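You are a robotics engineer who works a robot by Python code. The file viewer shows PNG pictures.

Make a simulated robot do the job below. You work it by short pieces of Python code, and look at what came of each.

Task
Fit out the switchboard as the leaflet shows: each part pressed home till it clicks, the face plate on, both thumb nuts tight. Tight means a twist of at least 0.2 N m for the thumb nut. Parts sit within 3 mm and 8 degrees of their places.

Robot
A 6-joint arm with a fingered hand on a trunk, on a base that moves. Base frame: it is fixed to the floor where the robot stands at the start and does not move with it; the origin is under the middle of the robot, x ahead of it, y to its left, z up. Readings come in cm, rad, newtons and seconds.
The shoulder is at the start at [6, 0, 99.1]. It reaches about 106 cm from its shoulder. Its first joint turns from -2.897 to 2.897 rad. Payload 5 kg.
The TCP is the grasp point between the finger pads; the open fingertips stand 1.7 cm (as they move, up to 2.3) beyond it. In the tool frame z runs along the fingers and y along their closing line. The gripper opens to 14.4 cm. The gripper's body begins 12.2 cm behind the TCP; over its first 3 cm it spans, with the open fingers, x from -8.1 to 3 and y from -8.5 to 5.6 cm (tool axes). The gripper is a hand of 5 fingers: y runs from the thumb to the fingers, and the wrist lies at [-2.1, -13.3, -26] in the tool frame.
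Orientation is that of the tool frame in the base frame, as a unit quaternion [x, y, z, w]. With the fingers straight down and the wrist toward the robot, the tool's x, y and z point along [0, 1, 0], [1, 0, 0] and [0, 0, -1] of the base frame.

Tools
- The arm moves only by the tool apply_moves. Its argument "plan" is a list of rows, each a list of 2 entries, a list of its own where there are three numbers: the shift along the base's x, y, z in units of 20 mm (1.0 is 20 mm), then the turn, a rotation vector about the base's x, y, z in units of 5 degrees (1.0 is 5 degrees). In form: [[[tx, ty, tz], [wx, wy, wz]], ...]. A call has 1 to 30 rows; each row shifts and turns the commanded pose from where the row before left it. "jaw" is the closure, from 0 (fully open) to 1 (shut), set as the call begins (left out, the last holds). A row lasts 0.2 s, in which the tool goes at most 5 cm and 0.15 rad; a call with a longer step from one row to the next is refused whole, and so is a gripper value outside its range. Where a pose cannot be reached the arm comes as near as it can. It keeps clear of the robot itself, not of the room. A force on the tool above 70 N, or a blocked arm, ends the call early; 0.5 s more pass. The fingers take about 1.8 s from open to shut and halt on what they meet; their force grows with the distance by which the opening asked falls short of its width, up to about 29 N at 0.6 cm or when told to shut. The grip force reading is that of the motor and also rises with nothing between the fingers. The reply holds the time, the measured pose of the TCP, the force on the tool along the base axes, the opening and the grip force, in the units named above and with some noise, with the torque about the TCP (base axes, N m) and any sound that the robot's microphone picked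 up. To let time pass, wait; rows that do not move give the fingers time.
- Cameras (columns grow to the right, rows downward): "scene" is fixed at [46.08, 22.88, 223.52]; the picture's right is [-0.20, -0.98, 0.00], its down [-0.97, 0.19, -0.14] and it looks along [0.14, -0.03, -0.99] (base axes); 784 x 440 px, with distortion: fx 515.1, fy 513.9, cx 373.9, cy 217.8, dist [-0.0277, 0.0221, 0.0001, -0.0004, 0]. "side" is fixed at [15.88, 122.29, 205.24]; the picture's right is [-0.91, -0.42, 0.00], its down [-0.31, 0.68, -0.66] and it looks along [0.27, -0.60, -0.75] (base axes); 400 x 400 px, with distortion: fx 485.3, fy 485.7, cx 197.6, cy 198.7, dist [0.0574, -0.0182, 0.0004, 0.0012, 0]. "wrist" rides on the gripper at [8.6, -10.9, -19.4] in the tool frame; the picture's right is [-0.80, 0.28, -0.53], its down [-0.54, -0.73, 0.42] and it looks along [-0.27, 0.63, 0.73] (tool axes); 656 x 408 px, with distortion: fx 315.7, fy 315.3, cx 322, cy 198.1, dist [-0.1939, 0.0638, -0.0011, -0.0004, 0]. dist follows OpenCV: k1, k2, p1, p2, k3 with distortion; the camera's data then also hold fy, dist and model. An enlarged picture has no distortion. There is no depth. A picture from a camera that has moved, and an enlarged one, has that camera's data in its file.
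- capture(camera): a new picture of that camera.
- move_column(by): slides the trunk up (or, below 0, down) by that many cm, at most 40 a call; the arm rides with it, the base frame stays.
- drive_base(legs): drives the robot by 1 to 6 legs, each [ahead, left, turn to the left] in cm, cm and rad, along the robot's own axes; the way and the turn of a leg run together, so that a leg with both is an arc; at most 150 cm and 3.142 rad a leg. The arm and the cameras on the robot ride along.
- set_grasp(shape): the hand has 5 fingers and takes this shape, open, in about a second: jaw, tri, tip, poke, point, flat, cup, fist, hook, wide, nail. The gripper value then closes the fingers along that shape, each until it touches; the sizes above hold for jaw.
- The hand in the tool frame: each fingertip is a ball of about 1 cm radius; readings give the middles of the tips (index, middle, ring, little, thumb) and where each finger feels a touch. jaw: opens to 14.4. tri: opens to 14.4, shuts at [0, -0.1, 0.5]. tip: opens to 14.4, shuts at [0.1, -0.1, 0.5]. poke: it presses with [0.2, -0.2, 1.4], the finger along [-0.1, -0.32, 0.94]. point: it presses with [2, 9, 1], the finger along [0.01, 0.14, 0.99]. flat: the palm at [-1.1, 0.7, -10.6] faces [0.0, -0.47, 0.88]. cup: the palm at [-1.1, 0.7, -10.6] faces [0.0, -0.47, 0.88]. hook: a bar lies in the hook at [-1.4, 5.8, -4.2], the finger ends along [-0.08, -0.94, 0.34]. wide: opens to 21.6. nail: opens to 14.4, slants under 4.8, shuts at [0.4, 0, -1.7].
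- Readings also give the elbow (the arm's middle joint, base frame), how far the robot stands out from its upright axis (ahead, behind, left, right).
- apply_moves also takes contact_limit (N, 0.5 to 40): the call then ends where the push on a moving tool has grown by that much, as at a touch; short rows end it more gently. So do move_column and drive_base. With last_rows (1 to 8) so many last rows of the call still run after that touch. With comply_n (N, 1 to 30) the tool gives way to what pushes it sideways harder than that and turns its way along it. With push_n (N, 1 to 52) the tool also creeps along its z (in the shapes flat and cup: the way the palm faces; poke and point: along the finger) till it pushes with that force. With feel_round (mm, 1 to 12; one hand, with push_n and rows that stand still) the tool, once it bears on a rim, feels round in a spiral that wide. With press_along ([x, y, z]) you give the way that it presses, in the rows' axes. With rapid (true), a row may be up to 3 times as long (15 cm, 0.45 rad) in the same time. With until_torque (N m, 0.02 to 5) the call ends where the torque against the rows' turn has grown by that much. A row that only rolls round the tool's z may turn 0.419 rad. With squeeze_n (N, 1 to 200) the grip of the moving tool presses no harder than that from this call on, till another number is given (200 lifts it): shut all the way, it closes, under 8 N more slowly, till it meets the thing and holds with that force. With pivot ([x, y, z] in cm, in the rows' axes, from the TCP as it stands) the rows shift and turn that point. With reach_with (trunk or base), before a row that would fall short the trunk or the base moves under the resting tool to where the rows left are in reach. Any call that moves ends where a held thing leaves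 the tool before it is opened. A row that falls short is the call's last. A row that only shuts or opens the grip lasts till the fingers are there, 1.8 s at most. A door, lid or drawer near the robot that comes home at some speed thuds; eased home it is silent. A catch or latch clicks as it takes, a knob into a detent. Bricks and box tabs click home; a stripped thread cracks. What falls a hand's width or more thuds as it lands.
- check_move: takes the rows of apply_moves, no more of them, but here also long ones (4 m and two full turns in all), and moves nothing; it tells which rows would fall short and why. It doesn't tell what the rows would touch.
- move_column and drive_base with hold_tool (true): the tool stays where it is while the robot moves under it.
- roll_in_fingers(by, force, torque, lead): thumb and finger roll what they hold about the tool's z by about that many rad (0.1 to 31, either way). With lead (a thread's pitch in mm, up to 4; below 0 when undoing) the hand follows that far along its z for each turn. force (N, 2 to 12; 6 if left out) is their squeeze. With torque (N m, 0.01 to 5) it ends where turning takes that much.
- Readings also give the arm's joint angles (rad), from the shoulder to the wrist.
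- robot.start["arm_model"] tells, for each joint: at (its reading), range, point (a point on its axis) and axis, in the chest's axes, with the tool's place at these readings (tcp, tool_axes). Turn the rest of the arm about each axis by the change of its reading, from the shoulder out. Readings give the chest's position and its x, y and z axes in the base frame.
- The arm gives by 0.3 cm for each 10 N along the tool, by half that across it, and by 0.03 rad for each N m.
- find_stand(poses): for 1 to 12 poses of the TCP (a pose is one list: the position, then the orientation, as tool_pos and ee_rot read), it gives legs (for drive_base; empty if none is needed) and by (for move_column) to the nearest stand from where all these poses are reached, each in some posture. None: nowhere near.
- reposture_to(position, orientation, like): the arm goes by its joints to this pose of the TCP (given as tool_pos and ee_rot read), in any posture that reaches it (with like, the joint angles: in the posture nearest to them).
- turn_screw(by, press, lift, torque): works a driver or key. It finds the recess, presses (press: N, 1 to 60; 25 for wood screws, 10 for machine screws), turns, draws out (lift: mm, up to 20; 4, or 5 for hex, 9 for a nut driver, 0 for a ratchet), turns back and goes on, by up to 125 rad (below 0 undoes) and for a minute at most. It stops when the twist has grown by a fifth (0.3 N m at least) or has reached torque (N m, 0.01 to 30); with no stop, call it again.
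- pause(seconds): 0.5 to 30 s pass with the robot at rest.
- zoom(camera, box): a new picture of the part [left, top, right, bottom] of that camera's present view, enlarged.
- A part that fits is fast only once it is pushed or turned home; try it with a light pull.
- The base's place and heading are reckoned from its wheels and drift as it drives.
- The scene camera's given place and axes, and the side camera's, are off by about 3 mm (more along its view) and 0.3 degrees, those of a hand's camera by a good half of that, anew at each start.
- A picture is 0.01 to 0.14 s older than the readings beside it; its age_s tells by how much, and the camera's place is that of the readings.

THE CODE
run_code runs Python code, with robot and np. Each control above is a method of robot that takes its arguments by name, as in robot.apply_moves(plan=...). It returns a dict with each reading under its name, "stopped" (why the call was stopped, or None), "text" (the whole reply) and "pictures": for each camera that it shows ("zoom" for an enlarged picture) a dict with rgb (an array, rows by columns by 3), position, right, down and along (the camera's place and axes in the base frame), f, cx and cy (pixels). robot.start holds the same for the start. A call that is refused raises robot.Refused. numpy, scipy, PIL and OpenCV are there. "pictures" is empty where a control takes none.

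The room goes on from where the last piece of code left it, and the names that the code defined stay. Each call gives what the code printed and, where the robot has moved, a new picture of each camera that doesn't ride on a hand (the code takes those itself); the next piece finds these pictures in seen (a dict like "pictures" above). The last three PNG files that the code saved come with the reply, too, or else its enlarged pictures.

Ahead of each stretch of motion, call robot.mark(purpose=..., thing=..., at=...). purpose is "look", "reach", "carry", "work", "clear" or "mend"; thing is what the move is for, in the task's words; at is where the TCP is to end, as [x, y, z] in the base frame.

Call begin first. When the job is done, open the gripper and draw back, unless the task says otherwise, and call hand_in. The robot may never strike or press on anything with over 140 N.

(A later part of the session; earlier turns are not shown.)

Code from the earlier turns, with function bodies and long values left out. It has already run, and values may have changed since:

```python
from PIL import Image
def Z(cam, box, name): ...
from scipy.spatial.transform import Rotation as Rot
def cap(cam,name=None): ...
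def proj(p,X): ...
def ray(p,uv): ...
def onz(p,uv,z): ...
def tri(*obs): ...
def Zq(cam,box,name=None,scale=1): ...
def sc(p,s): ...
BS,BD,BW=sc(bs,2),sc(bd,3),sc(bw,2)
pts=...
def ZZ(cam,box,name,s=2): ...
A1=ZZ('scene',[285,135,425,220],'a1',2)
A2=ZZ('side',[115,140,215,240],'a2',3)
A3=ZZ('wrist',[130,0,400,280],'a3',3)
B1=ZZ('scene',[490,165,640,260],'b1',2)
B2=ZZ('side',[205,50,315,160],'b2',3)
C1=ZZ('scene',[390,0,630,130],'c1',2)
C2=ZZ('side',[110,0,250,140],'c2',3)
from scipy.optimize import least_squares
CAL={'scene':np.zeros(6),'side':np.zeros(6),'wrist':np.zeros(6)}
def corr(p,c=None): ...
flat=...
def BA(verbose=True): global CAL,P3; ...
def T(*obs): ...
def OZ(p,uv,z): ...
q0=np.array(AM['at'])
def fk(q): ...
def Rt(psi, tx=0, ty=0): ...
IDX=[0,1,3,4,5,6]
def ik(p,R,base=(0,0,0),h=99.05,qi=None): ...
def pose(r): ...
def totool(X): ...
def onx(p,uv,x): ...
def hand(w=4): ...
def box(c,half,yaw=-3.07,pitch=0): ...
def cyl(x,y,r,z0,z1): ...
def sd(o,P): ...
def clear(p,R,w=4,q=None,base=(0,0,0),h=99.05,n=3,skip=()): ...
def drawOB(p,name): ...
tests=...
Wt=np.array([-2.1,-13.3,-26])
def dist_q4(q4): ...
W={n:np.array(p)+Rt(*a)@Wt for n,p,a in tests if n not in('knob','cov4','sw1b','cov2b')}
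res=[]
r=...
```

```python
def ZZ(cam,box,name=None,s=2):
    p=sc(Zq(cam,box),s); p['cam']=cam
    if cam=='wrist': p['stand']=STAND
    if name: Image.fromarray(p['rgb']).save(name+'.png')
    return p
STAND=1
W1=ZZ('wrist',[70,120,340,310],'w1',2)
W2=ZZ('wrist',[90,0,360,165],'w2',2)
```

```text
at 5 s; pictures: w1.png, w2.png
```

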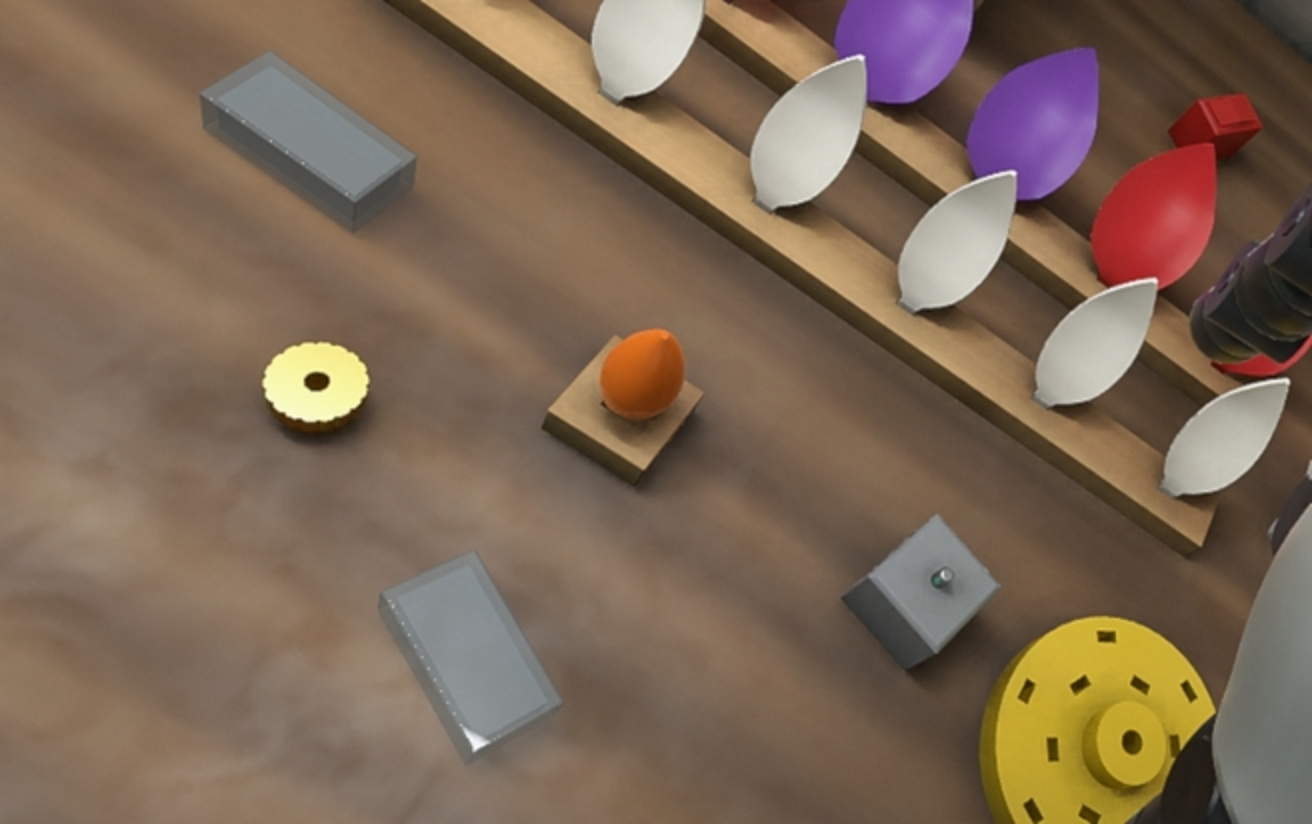

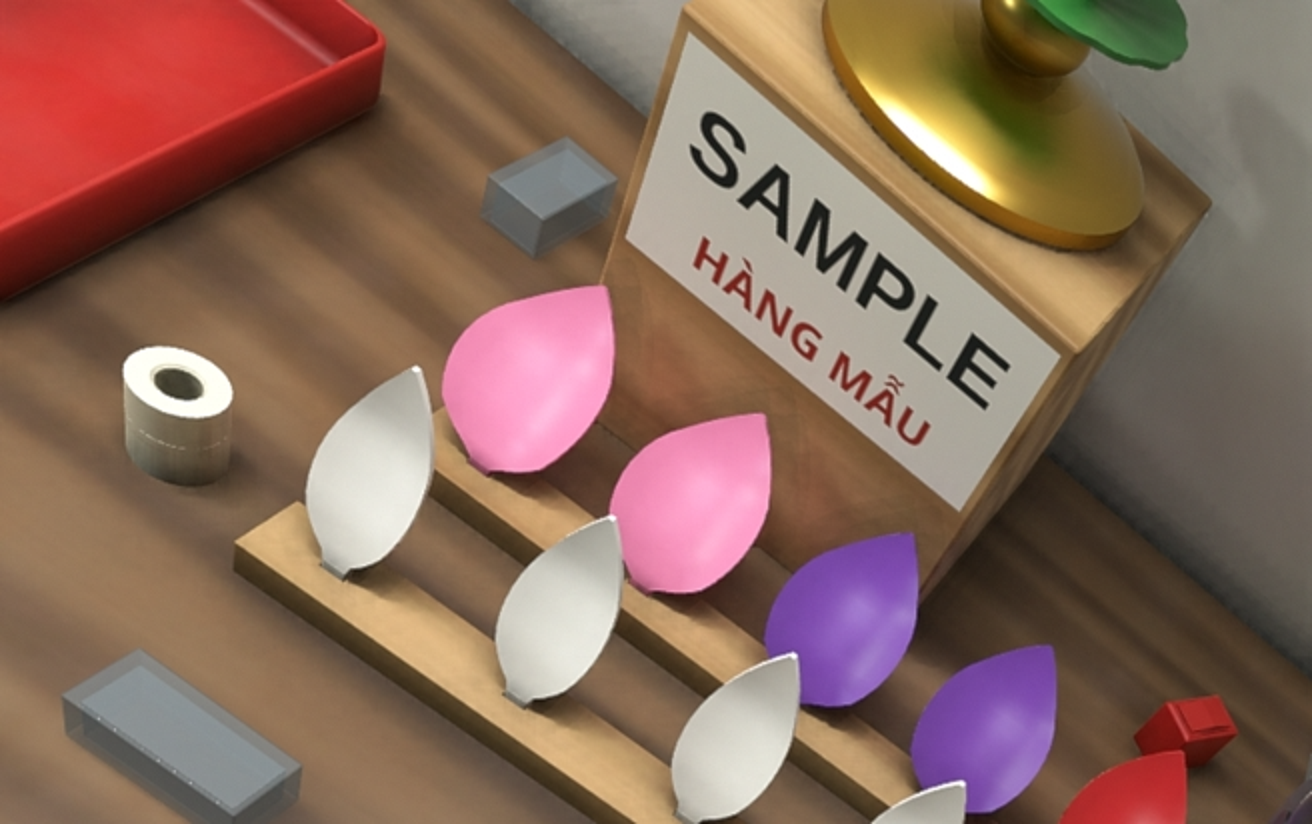

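```python
pts['nut1'].append((W1,(316,381))); pts['regshaft'].append((W1,(945,574))); pts['flame'].append((W1,(665,334)))
pts['boxNL'].append((W2,(685,8))); pts['boxNR'].append((W2,(1078,352)))
del pts['regNL']
pts['regFL']=[(B1,(1237,120)),(B2,(661,347)),(W1,(937,514))]
pts['regFR']=[(B1,(1355,136)),(B2,(720,307)),(W1,(1001,586))]
pts['regNR']=[(B1,(1346,252)),(B2,(790,343)),(W1,(936,653))]
pts['c1FL']=[(B1,(361,215)),(B2,(352,740)),(W1,(270,52))]
pts['c1FR']=[(B1,(535,199)),(B2,(421,660)),(W1,(416,157))]
pts['c2a']=[(B1,(908,468)),(B2,(762,593)),(W1,(473,550))]
pts['c2b']=[(B1,(1079,524)),(B2,(868,542)),(W1,(563,703))]
pts['c3FL']=[(C1,(543,574)),(C2,(419,899)),(W2,(566,137))]
pts['c3FR']=[(C1,(600,568)),(C2,(446,868)),(W2,(617,179))]
pts['bead']=[(C2,(887,1003)),(A3,(985,552)),(W2,(177,382))]
flat.append(['c1FL','c1FR','c2a','c2b','c3FL','c3FR'])
# G[s]: planar transform of the frame of stand s into the present frame; D: pose noise of each wrist view
G={0:np.zeros(3)}; DV={}
def vkey(p): return tuple(np.round(p['position'],2))
def corr(p,c=None,g=None,dv=None):
    if c is None: c=CAL[p['cam']]
    s=p.get('stand',0)
    if g is None: g=G.get(s,np.zeros(3)) if s!=STAND else np.zeros(3)
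    if dv is None: dv=DV.get(vkey(p),np.zeros(6)) if p['cam']=='wrist' else np.zeros(6)
    c=c+dv
    q=dict(p); R=np.c_[p['right'],p['down'],p['along']]
    U,_,Vt=np.linalg.svd(R); R=U@Vt
    pos=np.array(p['position'])+R@c[:3]
    R2=R@Rot.from_rotvec(np.radians(c[3:])).as_matrix()
    Rg=Rot.from_rotvec([0,0,np.radians(g[2])]).as_matrix(); o=np.array([60.,0,0])
    q['position']=o+Rg@(pos-o)+[g[0],g[1],0]; q['right'],q['down'],q['along']=(Rg@R2).T
    return q
def BA(verbose=True):
    global CAL,P3,G,DV
    keys=list(pts); X0=np.array([P3[k] if k in P3 else T(*pts[k]) for k in keys])
    cams=['scene','side','wrist']
    sig={'scene':np.array([.3,.3,.6,.3,.3,.3]),'side':np.array([.3,.3,.6,.3,.3,.3]),'wrist':np.array([.17,.17,.3,.17,.17,.17])}
    views={}
    for i,k in enumerate(keys):
        for p,uv in pts[k]: views.setdefault(id(p),[p,[],[]]); views[id(p)][1].append(i); views[id(p)][2].append(uv)
    vk=sorted({vkey(v[0]) for v in views.values() if v[0]['cam']=='wrist'})
    st=sorted({v[0].get('stand',0) for v in views.values()}-{STAND})
    n0=18; n1=n0+3*len(st); n2=n1+6*len(vk)
    def un(x): return {n:x[6*i:6*i+6] for i,n in enumerate(cams)},{s:x[n0+3*i:n0+3*i+3] for i,s in enumerate(st)},{k:x[n1+6*i:n1+6*i+6] for i,k in enumerate(vk)},x[n2:].reshape(-1,3)
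    def f(x,det=False):
        c,g,dv,X=un(x); res=[]; D=[]
        for p,ii,uv in views.values():
            q=corr(p,c[p['cam']],g.get(p.get('stand',0),np.zeros(3)),dv.get(vkey(p),np.zeros(6))); e=proj(q,X[ii])-np.array(uv)
            d=((X[ii]-q['position'])@q['along'])[:,None]
            e=e*d/p['f']
            res.append((e/(0.025 if p['cam']=='wrist' else .04)).ravel()); D+= [(keys[i],p['cam'],ee) for i,ee in zip(ii,e)]
        for n in cams: res.append(c[n]/sig[n])
        for v in g.values(): res.append(v/np.array([.7,.7,.7]))
        for v in dv.values(): res.append(v/np.array([.04,.04,.04,.07,.07,.07]))
        for gg in flat:
            z=np.array([X[keys.index(k),2] for k in gg]); res.append((z-z.mean())/0.02)
        return D if det else np.concatenate(res)
    x0=np.r_[np.concatenate([CAL[n] for n in cams]),np.concatenate([G.get(s,np.zeros(3)) for s in st]),np.concatenate([DV.get(k,np.zeros(6)) for k in vk]),X0.ravel()]
    s=least_squares(f,x0,loss='soft_l1',f_scale=2,max_nfev=25)
    CAL,G,DV,X=un(s.x); P3=dict(zip(keys,X))
    if verbose:
        print(CAL,G); 
        for k,v in DV.items(): print('  view',np.array(k),v)
        for k,c,e in f(s.x,True):
            if np.linalg.norm(e)>0.1: print('big',k,c,e)
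BA()
for k in ['FL','FR','NR','NL','brkFL','brkFR','brkNR','brkNL','nut1']: print(k,P3[k])
from scipy.spatial.transform import Slerp
BASE=(19.08,-20.18,0.003); HC=90.05
CP,CR=pose(r); LAST=r
def path(wps,step=3.5,rstep=.12,start=None,rnd=.35):
    p0,R0=(CP,CR) if start is None else start
    Ps=[np.array(p0,float)]+[np.array(w[0],float) for w in wps]; Rs=[R0]+[w[1] for w in wps]
    L=[max(np.linalg.norm(Ps[i+1]-Ps[i])/step,Rot.from_matrix(Rs[i+1]@Rs[i].T).magnitude()/rstep,1e-3) for i in range(len(wps))]
    S=np.r_[0,np.cumsum(L)]; sl=Slerp(S,Rot.from_matrix(Rs)); n=max(1,int(np.ceil(S[-1]-1e-6)))
    if n>=4:
        n+=1; w=np.ones(n); w[0]=w[-1]=.5
    else: w=np.ones(n)
    ss=np.cumsum(w)/w.sum()*S[-1]
    return [(np.array([np.interp(s,S,[p[k] for p in Ps]) for k in range(3)]),sl(min(s,S[-1])).as_matrix()) for s in ss]
def rows(pp,start=None):
    p0,R0=(CP,CR) if start is None else start; out=[]
    for p,R in pp:
        out.append([list(map(float,(p-p0)/2)),list(map(float,np.degrees(Rot.from_matrix(R@R0.T).as_rotvec())/5))]); p0,R0=p,R
    return out
def check(pp,w=4,skip=(),q=None,verbose=False):
    q=np.array(LAST['joint angles']) if q is None else q; worst={}; me=0; mdq=0; m6=9
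    for p,R in pp:
        q2,e=ik(p,R,BASE,HC,q); mdq=max(mdq,np.abs(q2-q).max()); q=q2; me=max(me,e); m6=min(m6,abs(q[5]))
        c=clear(p,R,w,q,BASE,HC,n=4,skip=skip)
        if verbose: print(p,q[IDX],round(e,2),c[:2])
        for d,k,nm in c:
            if k not in worst or d<worst[k][0]: worst[k]=(d,k,nm,tuple(np.round(p,0).astype(int).tolist()))
    print('rows',len(pp),'ikerr %.2f maxdq %.2f min|q6| %.2f'%(me,mdq,m6),'qend',q[IDX],sorted(worst.values())[:4]); return q
def jaw(w): return float(np.clip(1-w/14.0,0,1))
pp=path([((78,6,91),Rt(-16.6)),((80.8,12.4,87),Rt(-16.6))])
check(pp,6); print(robot.check_move(plan=rows(pp))['text'])
```

```text
{'scene': array([ 0.41,  0.08,  0.35, -0.17, -0.28,  0.17]), 'side': array([ 0.09, -0.16, -0.42, -0.14, -0.22,  0.03]), 'wrist': array([-0.1 , -0.11,  0.07, -0.1 ,  0.14, -0.08])} {0: array([-0.22, -0.24,  0.23])}
  view [ 23.55 -21.2  129.09] [ 0.01 -0.02 -0.02  0.04  0.01  0.03]
  view [ 42.63 -41.23 120.05] [-0.02  0.01  0.02 -0.06  0.01 -0.05]
big boxNL scene [0.12 0.  ]
FL [65.67 37.67 80.08]
FR [64.08  6.09 80.08]
NR [48.37  6.84 80.07]
NL [49.88 38.44 80.07]
brkFL [82.98 14.52 82.24]
brkFR [81.33  8.96 82.23]
brkNR [77.91 10.01 82.26]
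brkNL [79.56 15.51 82.25]
nut1 [ 56.97 -31.05  79.14]
rows 21 ikerr 0.00 maxdq 0.21 min|q6| 0.93 qend [-0.68  0.31  1.59 -0.96  1.11  0.98] [(6.4, 'rodfoot', 'tip', (81, 12, 87)), (7.5, 'petalsB', 'tip', (67, -20, 96)), (7.9, 'rod', 'idx', (81, 12, 87)), (9.0, 'board', 'tip', (54, -48, 101))]
would fall short: row 4, 5, 6, 7, 8, 9, 10, 11, 12, 13, 14, 15, 16, 17, 18, 19, 20, 21 (row 4: the arm would meet the robot's body; short by 3.3 cm and 0.017 rad; another posture of the arm reaches the last pose; with reach_with the robot looks for a place from which the rows are in reach)
fingertips at the last pose, as now bent (base frame): [[88.1, 10.3, 86.3], [79.9, 11.4, 93.6], [78.8, 9.3, 94.7], [78.2, 8.0, 95.6], [72.8, 14.9, 86.6]]
at 5 s; pictures: scene, side
```

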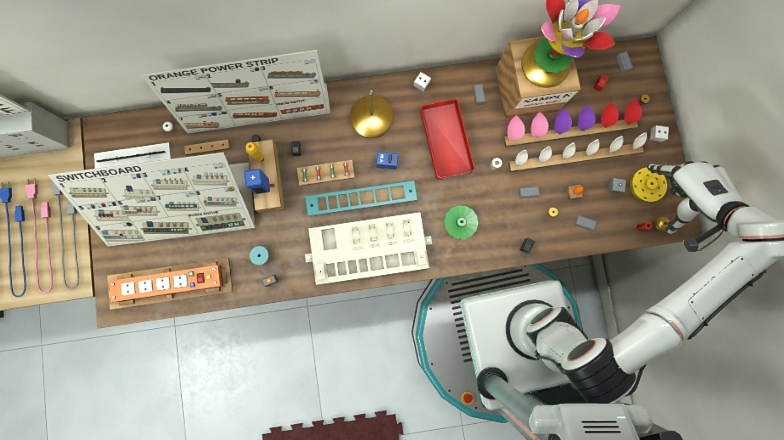

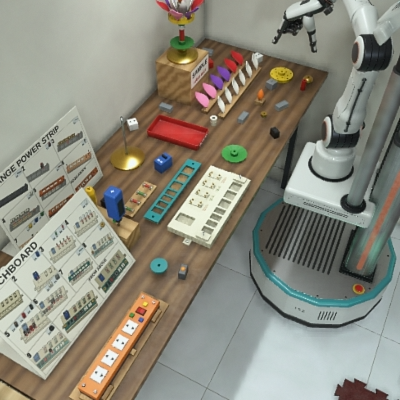

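```python
check(pp[:7],6,verbose=True)
pp=path([((66,-38,95),Rt(-5)),((79,3,90),Rt(-16.6)),((80.5,12.25,87),Rt(-16.6))])
check(pp,6); print(robot.check_move(plan=rows(pp))['text'])
st=[((66,-38,95),Rt(-5)),((75,0,92),Rt(-5))]
for n,p,a in tests:
    if n in('knob',): continue
    w=st+[(np.array(p)+[0,0,6],Rt(*a)),(np.array(p,float),Rt(*a))]
    w=[(np.array(a_,float),b_) for a_,b_ in w]
    t=robot.check_move(plan=rows(w))['text'].split('\n')[0]
    q,e=ik(p,Rt(*a),BASE,HC)
    print(n,q[IDX],round(e,1),t[:150])
```

```text
[ 54.3  -48.36 100.54] [ 1.09 -0.31  1.94  0.17  1.47 -1.63] 0.0 [(9.0, 'board', 'tip'), (9.0, 'table', 'tip')]
[ 55.68 -45.2   99.99] [ 1.   -0.37  2.    0.17  1.4  -1.51] 0.0 [(9.0, 'board', 'tip'), (9.0, 'table', 'tip')]
[ 57.06 -42.04  99.43] [ 0.91 -0.43  2.06  0.16  1.32 -1.37] 0.0 [(9.0, 'board', 'tip'), (9.0, 'table', 'tip')]
[ 58.43 -38.88  98.88] [ 0.79 -0.48  2.11  0.14  1.25 -1.22] 0.0 [(9.0, 'board', 'tip'), (9.0, 'table', 'tip')]
[ 59.81 -35.71  98.32] [ 0.67 -0.52  2.14  0.09  1.17 -1.05] 0.0 [(9.0, 'board', 'tip'), (9.0, 'table', 'tip')]
[ 61.19 -32.55  97.77] [ 0.54 -0.54  2.17  0.03  1.1  -0.86] 0.0 [(9.0, 'board', 'tip'), (9.0, 'table', 'tip')]
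[ 62.57 -29.39  97.21] [ 0.4  -0.55  2.19 -0.05  1.04 -0.65] 0.0 [(9.0, 'board', 'tip'), (9.0, 'table', 'tip')]
rows 7 ikerr 0.00 maxdq 0.21 min|q6| 1.04 qend [ 0.4  -0.55  2.19 -0.05  1.04 -0.65] [(9.0, 'board', 'tip', (54, -48, 101)), (9.0, 'table', 'tip', (54, -48, 101)), (10.1, 'petalsB', 'tip', (63, -29, 97)), (12.1, 'flame', 'tip', (60, -36, 98))]
rows 22 ikerr 0.00 maxdq 0.20 min|q6| 0.81 qend [-0.68  0.3   1.61 -0.96  1.11  0.98] [(4.8, 'petalsB', 'tip', (71, -21, 93)), (5.9, 'petalsA', 'tip', (72, -18, 93)), (6.6, 'rodfoot', 'tip', (80, 12, 87)), (8.3, 'rod', 'idx', (80, 12, 87))]
every row is in reach
fingertips at the last pose, as now bent (base frame): [[87.8, 10.3, 86.2], [79.6, 11.3, 93.5], [78.5, 9.3, 94.6], [77.9, 7.9, 95.5], [72.5, 14.8, 86.5]]
brk [-0.68  0.36  1.68 -0.99  0.99  1.13] 0.0 every row is in reach
brkP [-0.79  0.36  1.65  0.42  0.85 -1.34] 0.0 every row is in reach
fuseL [-0.64  0.88  0.89  0.26  1.18 -1.43] 0.0 every row is in reach
fuseP4 [-0.45  0.    2.13  0.53  0.98 -1.82] 0.0 every row is in reach
covP4 [-0.93 -0.12  2.23 -1.02  0.94  1.22] 0.0 every row is in reach
cov3 [-0.14  0.46  1.6  -0.85  0.63  0.31] 0.0 every row is in reach
cov3P [-1.09  0.22  1.86 -1.19  1.42  0.98] 0.0 every row is in reach
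cov4 [ 0.59  0.84  0.96  0.08  0.8  -1.08] 0.0 every row is in reach
cov4b [ 0.46  0.77  1.14  2.72 -0.85 -1.35] 0.0 every row is in reach
red [ 0.52  0.54  1.45 -0.15  0.57  0.09] 0.0 every row is in reach
sw1 [-0.76  0.79  1.11  2.79 -0.69 -1.54] 0.0 every row is in reach
sw1b [-0.6   1.26  0.21  0.09  1.38 -1.25] 1.5 would fall short: row 3, 4 (row 3: the arm is stretched; short by 3.7 cm and 0.14 rad; no clear posture reaches the last pose from here; it does with 
sw1P [-1.23  0.1   2.08 -1.18  0.71  1.99] 0.0 every row is in reach
sock1 [-0.29  0.58  1.45  2.56 -0.65 -1.23] 0.0 every row is in reach
sock2 [ 0.57  0.66  1.24 -1.15  1.56  1.03] 0.0 every row is in reach
nut2 [ 0.48  0.83  0.99  2.85 -1.44 -1.48] 0.3 every row is in reach
ind [-1.05  0.74  1.11  0.28  1.   -1.25] 0.0 every row is in reach
sw2 [-0.34 -0.62  2.56 -0.94  1.35  0.87] 5.7 would fall short: row 3, 4 (row 3: the arm would meet the robot's body; short by 17.3 cm and 0.314 rad; no clear posture reaches the last pose from he
cov2 [ 0.96 -0.03  2.21  0.14  1.57 -2.73] 0.0 every row is in reach
cov2b [ 0.77 -0.5   2.56  0.09  0.68 -0.61] 2.6 would fall short: row 3, 4 (row 3: the arm would meet the robot's body; short by 26.6 cm and 0.244 rad; no clear posture reaches the last pose from he
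cov1 [ 0.45  0.11  2.05  0.19  1.53 -2.63] 0.0 every row is in reach
p7 [-1.15 -0.21  2.31 -1.07  1.1   1.35] 0.0 every row is in reach
p7up [-1.15 -0.29  2.18 -1.04  1.29  1.11] 0.0 every row is in reach
nutR [-1.11 -0.32  2.38 -1.05  1.11  1.28] 0.0 every row is in reach
reg [ 0.9  -0.12  2.28  0.55  0.6  -1.26] 0.0 every row is in reach
at 5 s; pictures: scene, side
```

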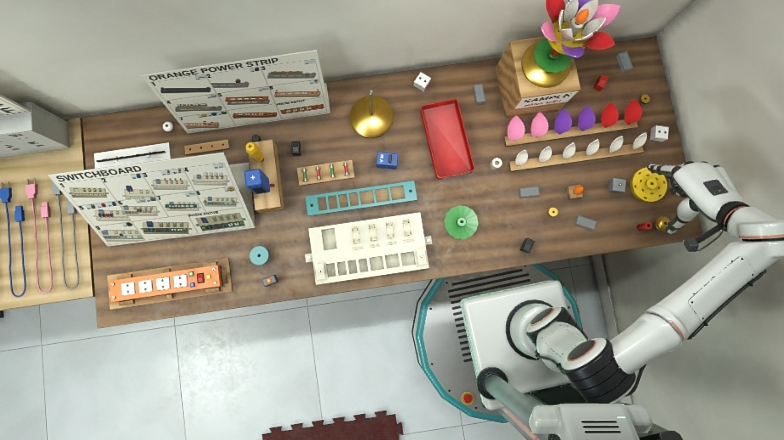

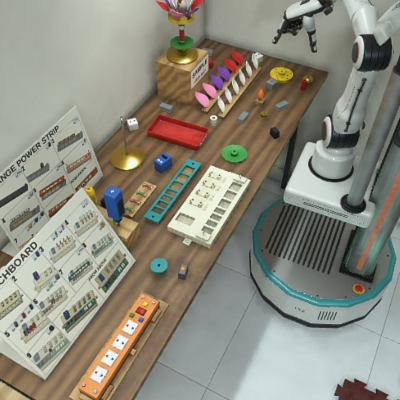

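```python
def rep(r,full=False):
    p,R=pose(r); e=p-CP; a=np.degrees(Rot.from_matrix(R@CR.T).as_rotvec())
    ft=np.array(r['fingertips'])
    print('t',r['clock'],'pos',p,'err',e,a,'F',r['wrist_force'],'M',r['moment'],'w',r['width'],'g',r['grip_force'],'tips',ft[0],ft[4],'stop',r['stopped'])
    known=('clock','tool_pos','ee_rot','wrist_force','moment','width','grip_force','shape','fingertips','joint angles','elbow','trunk travel','robot x','stands out','chest position','chest axes')
    for l in r['text'].split('\n'):
        if full or not l.startswith(known): print('   >',l)
def run(pp,**kw):
    global CP,CR,LAST,HC
    r=None
    for i in range(0,len(pp),30):
        c=pp[i:i+30]
        r=robot.apply_moves(plan=rows(c),**kw); LAST=r
        CP,CR=c[-1]; HC=r['chest position'][2]
        rep(r)
        if r['stopped'] or 'push_n' in kw or 'comply_n' in kw:
            CP,CR=pose(r)
        if r['stopped']: break
    return r
def hold(n=1): return [(CP.copy(),CR.copy())]*n
robot.mark(purpose='reach',thing='breaker',at=[80.5,12.25,81.4])
r=run(pp,jaw=jaw(5.5))
print(r['pictures'].keys())
w=cap('wrist','w')
W3=ZZ('wrist',[170,150,400,370],'w3',2)
```

```text
t 10.1 pos [80.48 12.56 86.92] err [-0.02  0.31 -0.08] [-0.32  0.05  0.25] F [0.7, -0.7, 0.3] M [0.02, 0.0, 0.02] w 5.6 g 0.0 tips [0.   3.74 0.63] [ 0.07 -4.01  0.38] stop None
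   > joints allow a turn about the tool's z of: [1.396, -2.793]
dict_keys([])
at 10 s; pictures: scene, side, w.png, w3.png
```

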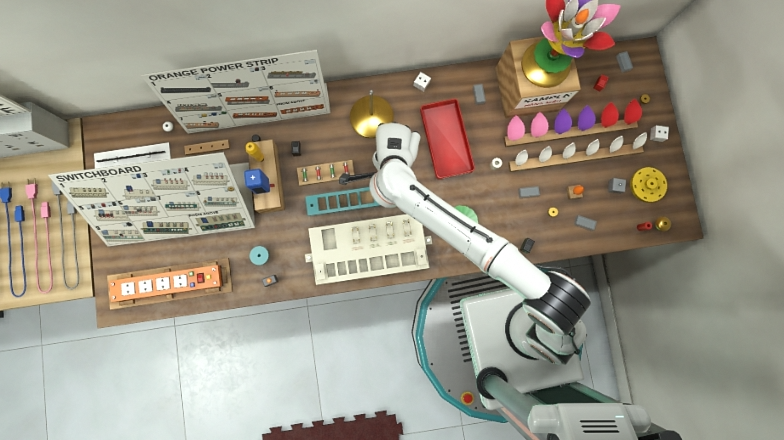

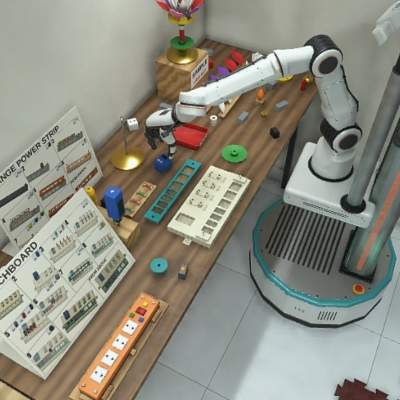

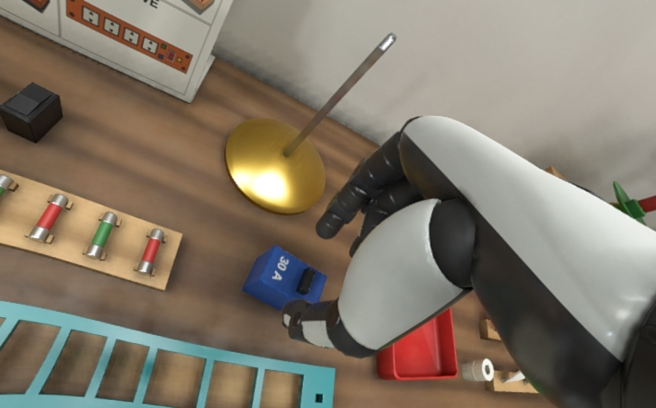

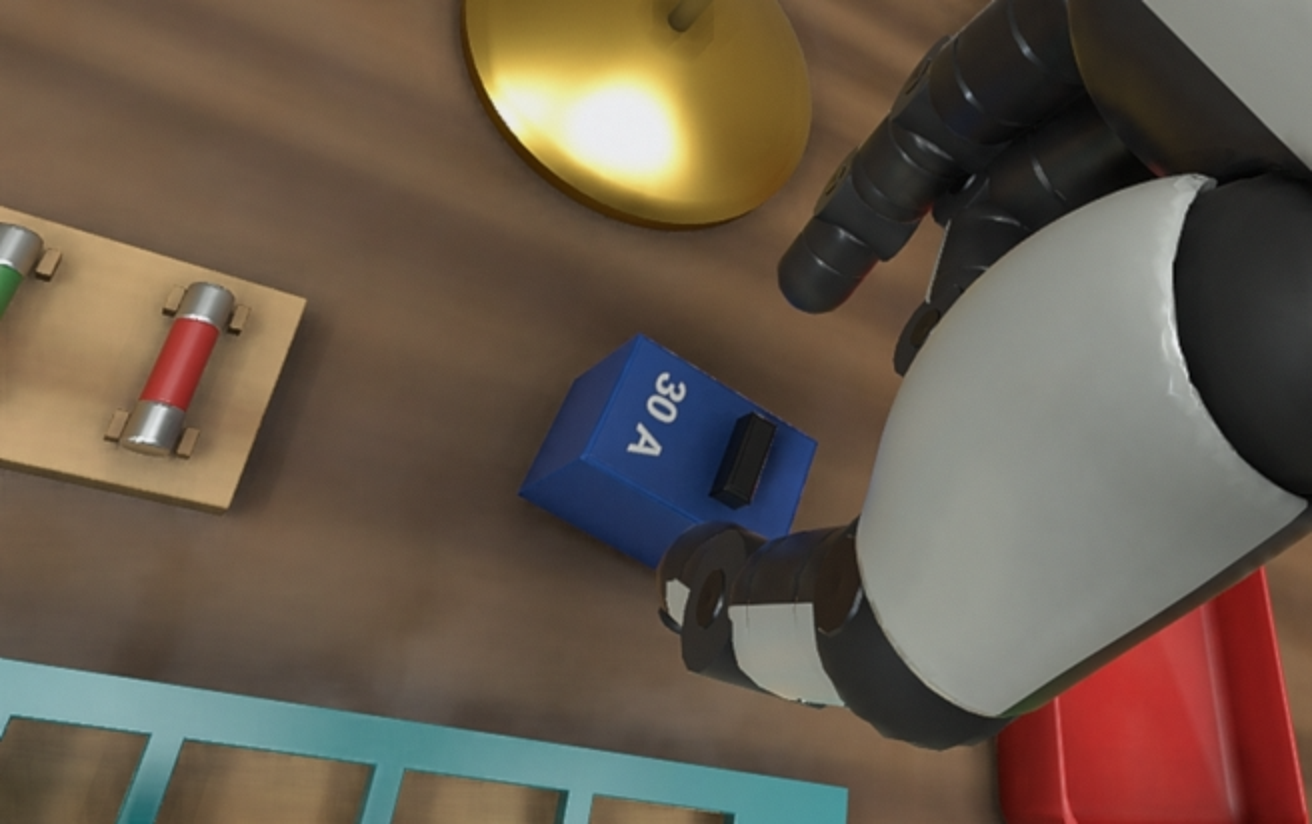

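```python
W4=ZZ('wrist',[0,160,200,300],'w4',2)
W5=ZZ('wrist',[0,280,350,408],'w5',2)
W6=ZZ('wrist',[0,70,110,150],'w6',1)
pts['brkFL'].append((W3,(640,334))); pts['brkFR'].append((W3,(818,442))); pts['brkNL'].append((W3,(582,459)))
pts['brkNLb']=[(A1,(1006,341)),(A2,(558,402)),(BW,(899,167)),(W3,(519,494))]
pts['plFR'].append((W3,(848,789)))
pts['rackFR']=[(A1,(752,260)),(A2,(352,491)),(W3,(306,299))]
pts['rackNR']=[(A1,(779,440)),(A2,(501,550)),(W3,(228,508))]
BA()
for k in ['FL','FR','NR','NL','brkFL','brkFR','brkNR','brkNL','brkNLb','rackFR','rackNR','plFR']: print(k,P3[k])
tp,tR=pose(LAST)
for i in (0,4): print(proj(corr(W3),tp+tR@np.array(LAST['fingertips'][i])), W3['f']/25)
```

```text
{'scene': array([ 0.5 ,  0.16,  0.51, -0.17, -0.23,  0.3 ]), 'side': array([ 0.02, -0.29, -0.07, -0.12, -0.13,  0.12]), 'wrist': array([-0.11, -0.05, -0.08, -0.2 ,  0.21,  0.02])} {0: array([-0.05, -0.27,  0.15])}
  view [ 23.55 -21.2  129.09] [ 0.   -0.01 -0.02  0.06  0.    0.01]
  view [ 42.63 -41.23 120.05] [-0.    0.01  0.03 -0.08  0.05 -0.01]
  view [ 72.45  23.93 106.27] [-0.01  0.   -0.01 -0.01 -0.02  0.  ]
big boxNL scene [0.12 0.  ]
FL [65.78 37.39 80.24]
FR [64.08  5.9  80.24]
NR [48.41  6.7  80.24]
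NL [50.04 38.22 80.24]
brkFL [82.96 14.23 82.4 ]
brkFR [81.31  8.69 82.38]
brkNR [77.9   9.75 82.42]
brkNL [79.55 15.24 82.4 ]
brkNLb [79.59 15.22 78.04]
rackFR [83.05 21.71 78.86]
rackNR [77.91 21.96 78.82]
plFR [73.35  5.57 79.6 ]
[[814.81 270.15]] 42.92
[[711.63 572.42]] 42.92
at 10 s; pictures: w4.png, w5.png, w6.png
```

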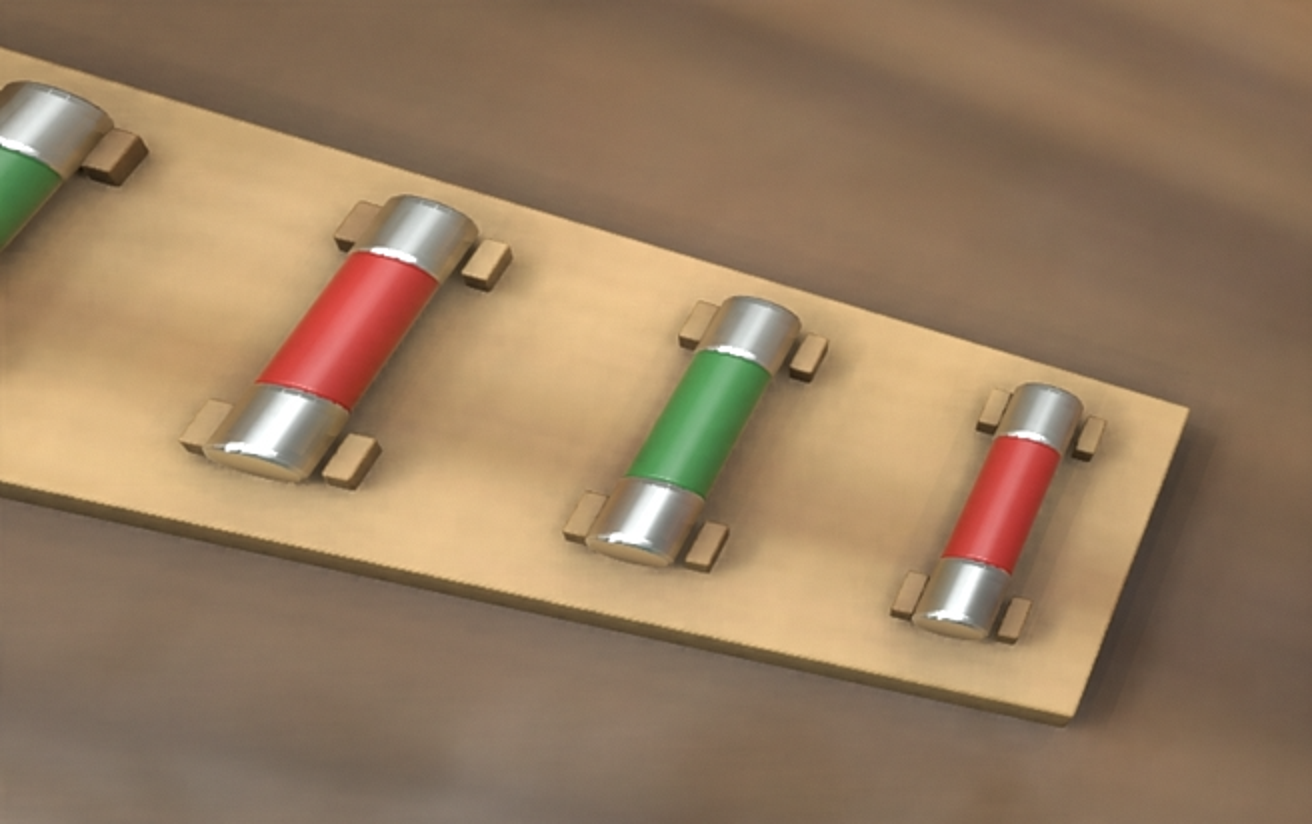

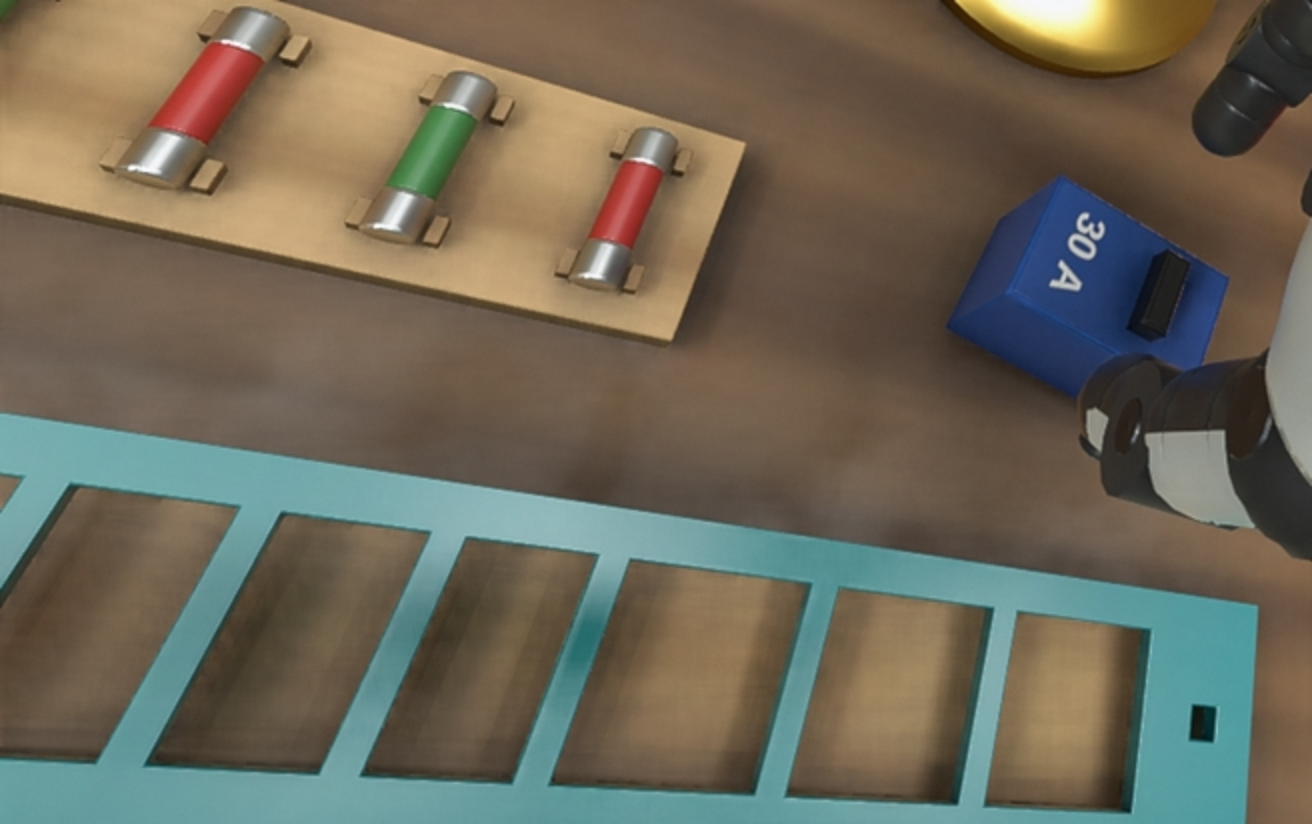

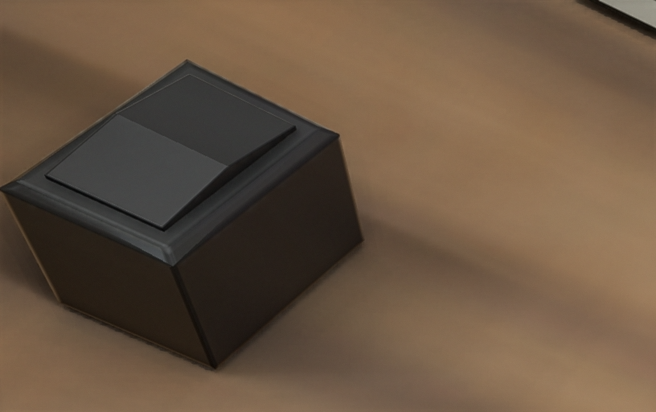

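```python
ZT=78.0
def sync():
    global CP,CR
    CP,CR=pose(LAST)
PINCH=np.array([0.03,-0.13,0.5])
def tcp_for(c,R): return np.array(c,float)-R@PINCH
sync()
R=Rt(-16.7); p=tcp_for((80.43,11.98,81.35),R)
r=run(path([(p+[0,0,2],R),(p,R)],step=1.5))
r=run(hold(1),jaw=1)
W7=ZZ('wrist',[230,190,390,330],'w7',2)
```

```text
t 11.5 pos [80.52 11.74 81.81] err [-0.03 -0.17 -0.04] [ 0.28  0.21 -0.29] F [0.2, -0.4, 0.3] M [0.03, 0.02, -0.02] w 5.6 g 0.1 tips [0.   3.74 0.63] [ 0.07 -4.01  0.38] stop None
   > joints allow a turn about the tool's z of: [1.571, -0.524]
t 14.0 pos [80.52 11.74 81.83] err [-0.03 -0.17 -0.02] [ 0.28  0.21 -0.29] F [0.1, -0.1, 0.5] M [0.0, 0.02, 0.0] w 0.0 g 29.0 tips [0.25 0.45 0.58] [ 0.04 -0.97  0.39] stop None
   > mean force: [0.01, 0.03, -0.19]
   > joints allow a turn about the tool's z of: [1.571, -0.524]
at 14 s; pictures: scene, side, w7.png
```

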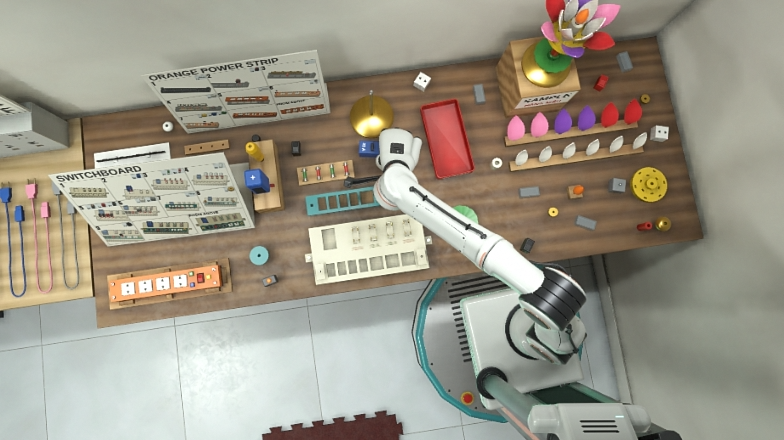

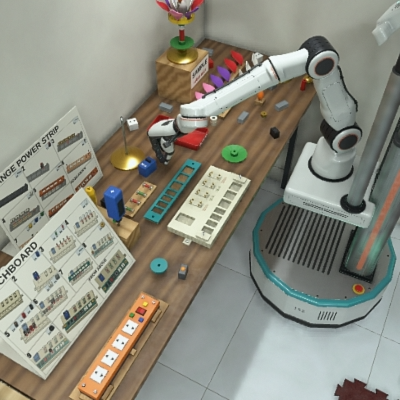

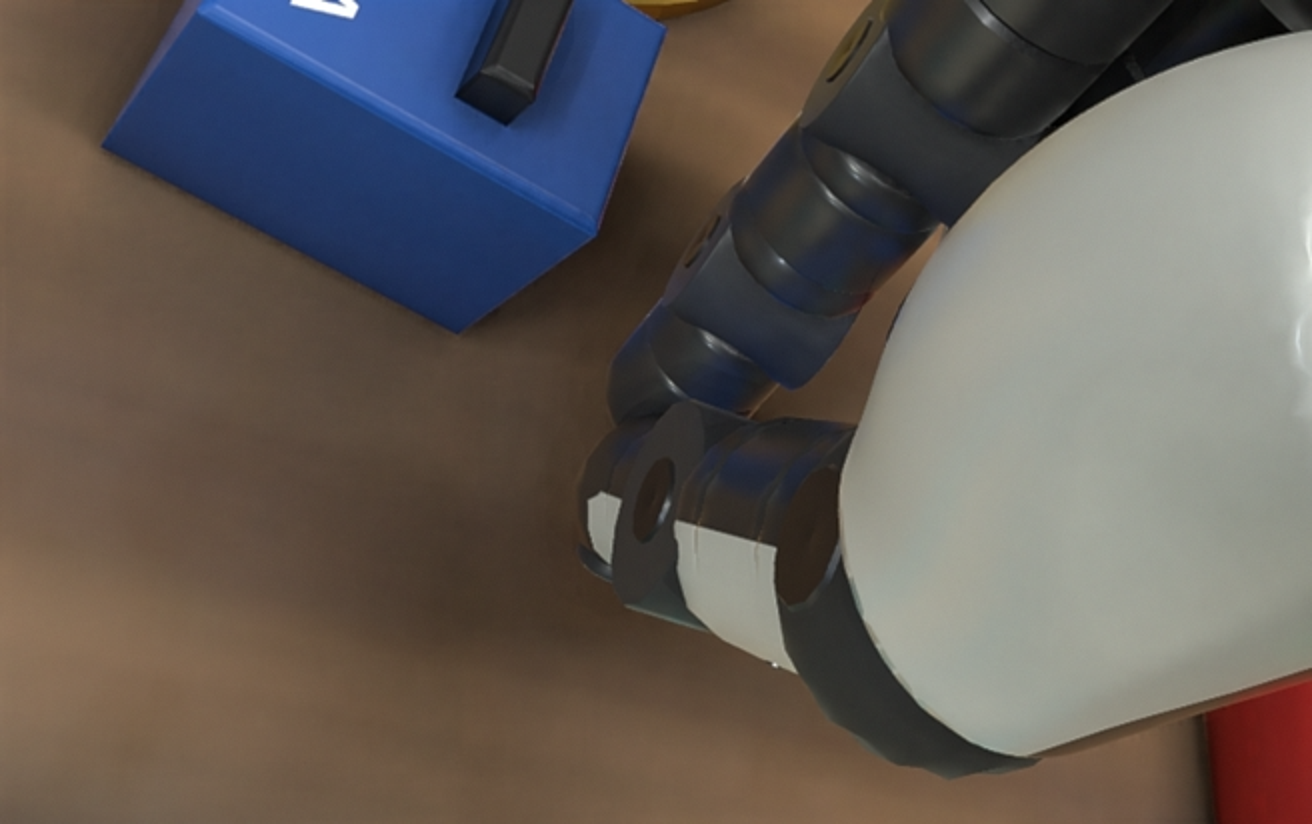

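```python
print(LAST['text'])
W8=ZZ('wrist',[200,130,360,260],'w8',2)
S8=ZZ('scene',[325,110,445,180],'s8',2)
D8=ZZ('side',[125,115,195,185],'d8',2)
```

```text
clock: 14.0
tool_pos: [80.52, 11.74, 81.83]
ee_rot: [0.804, 0.595, 0.0, -0.003]
wrist_force: [0.1, -0.1, 0.5]
mean force: [0.01, 0.03, -0.19]
moment: [0.0, 0.02, 0.0]
width: 0.0
grip_force: 29.0
shape: tip
fingertips: [[0.25, 0.45, 0.58], [-1.26, -0.56, -6.84], [-3.52, -1.05, -8.15], [-5.19, -1.27, -8.88], [0.04, -0.97, 0.39]]
joint angles: [-0.668, 0.328, 0.0, 1.695, -0.976, 0.995, 1.112]
elbow: [36.98, -10.7, 122.22]
joints allow a turn about the tool's z of: [1.571, -0.524]
trunk travel left (down, up): [-31.0, 28.0]
robot x, y, heading: [19.13, -20.18, 0.003]
stands out: [67.8, 31.9, 45.5, 31.9]
chest position: [19.24, -19.96, 90.0]
chest axes: [[1.0, 0.0031, -0.0009], [-0.0031, 1.0, -0.0013], [0.0009, 0.0013, 1.0]]
at 14 s; pictures: w8.png, s8.png, d8.png
```

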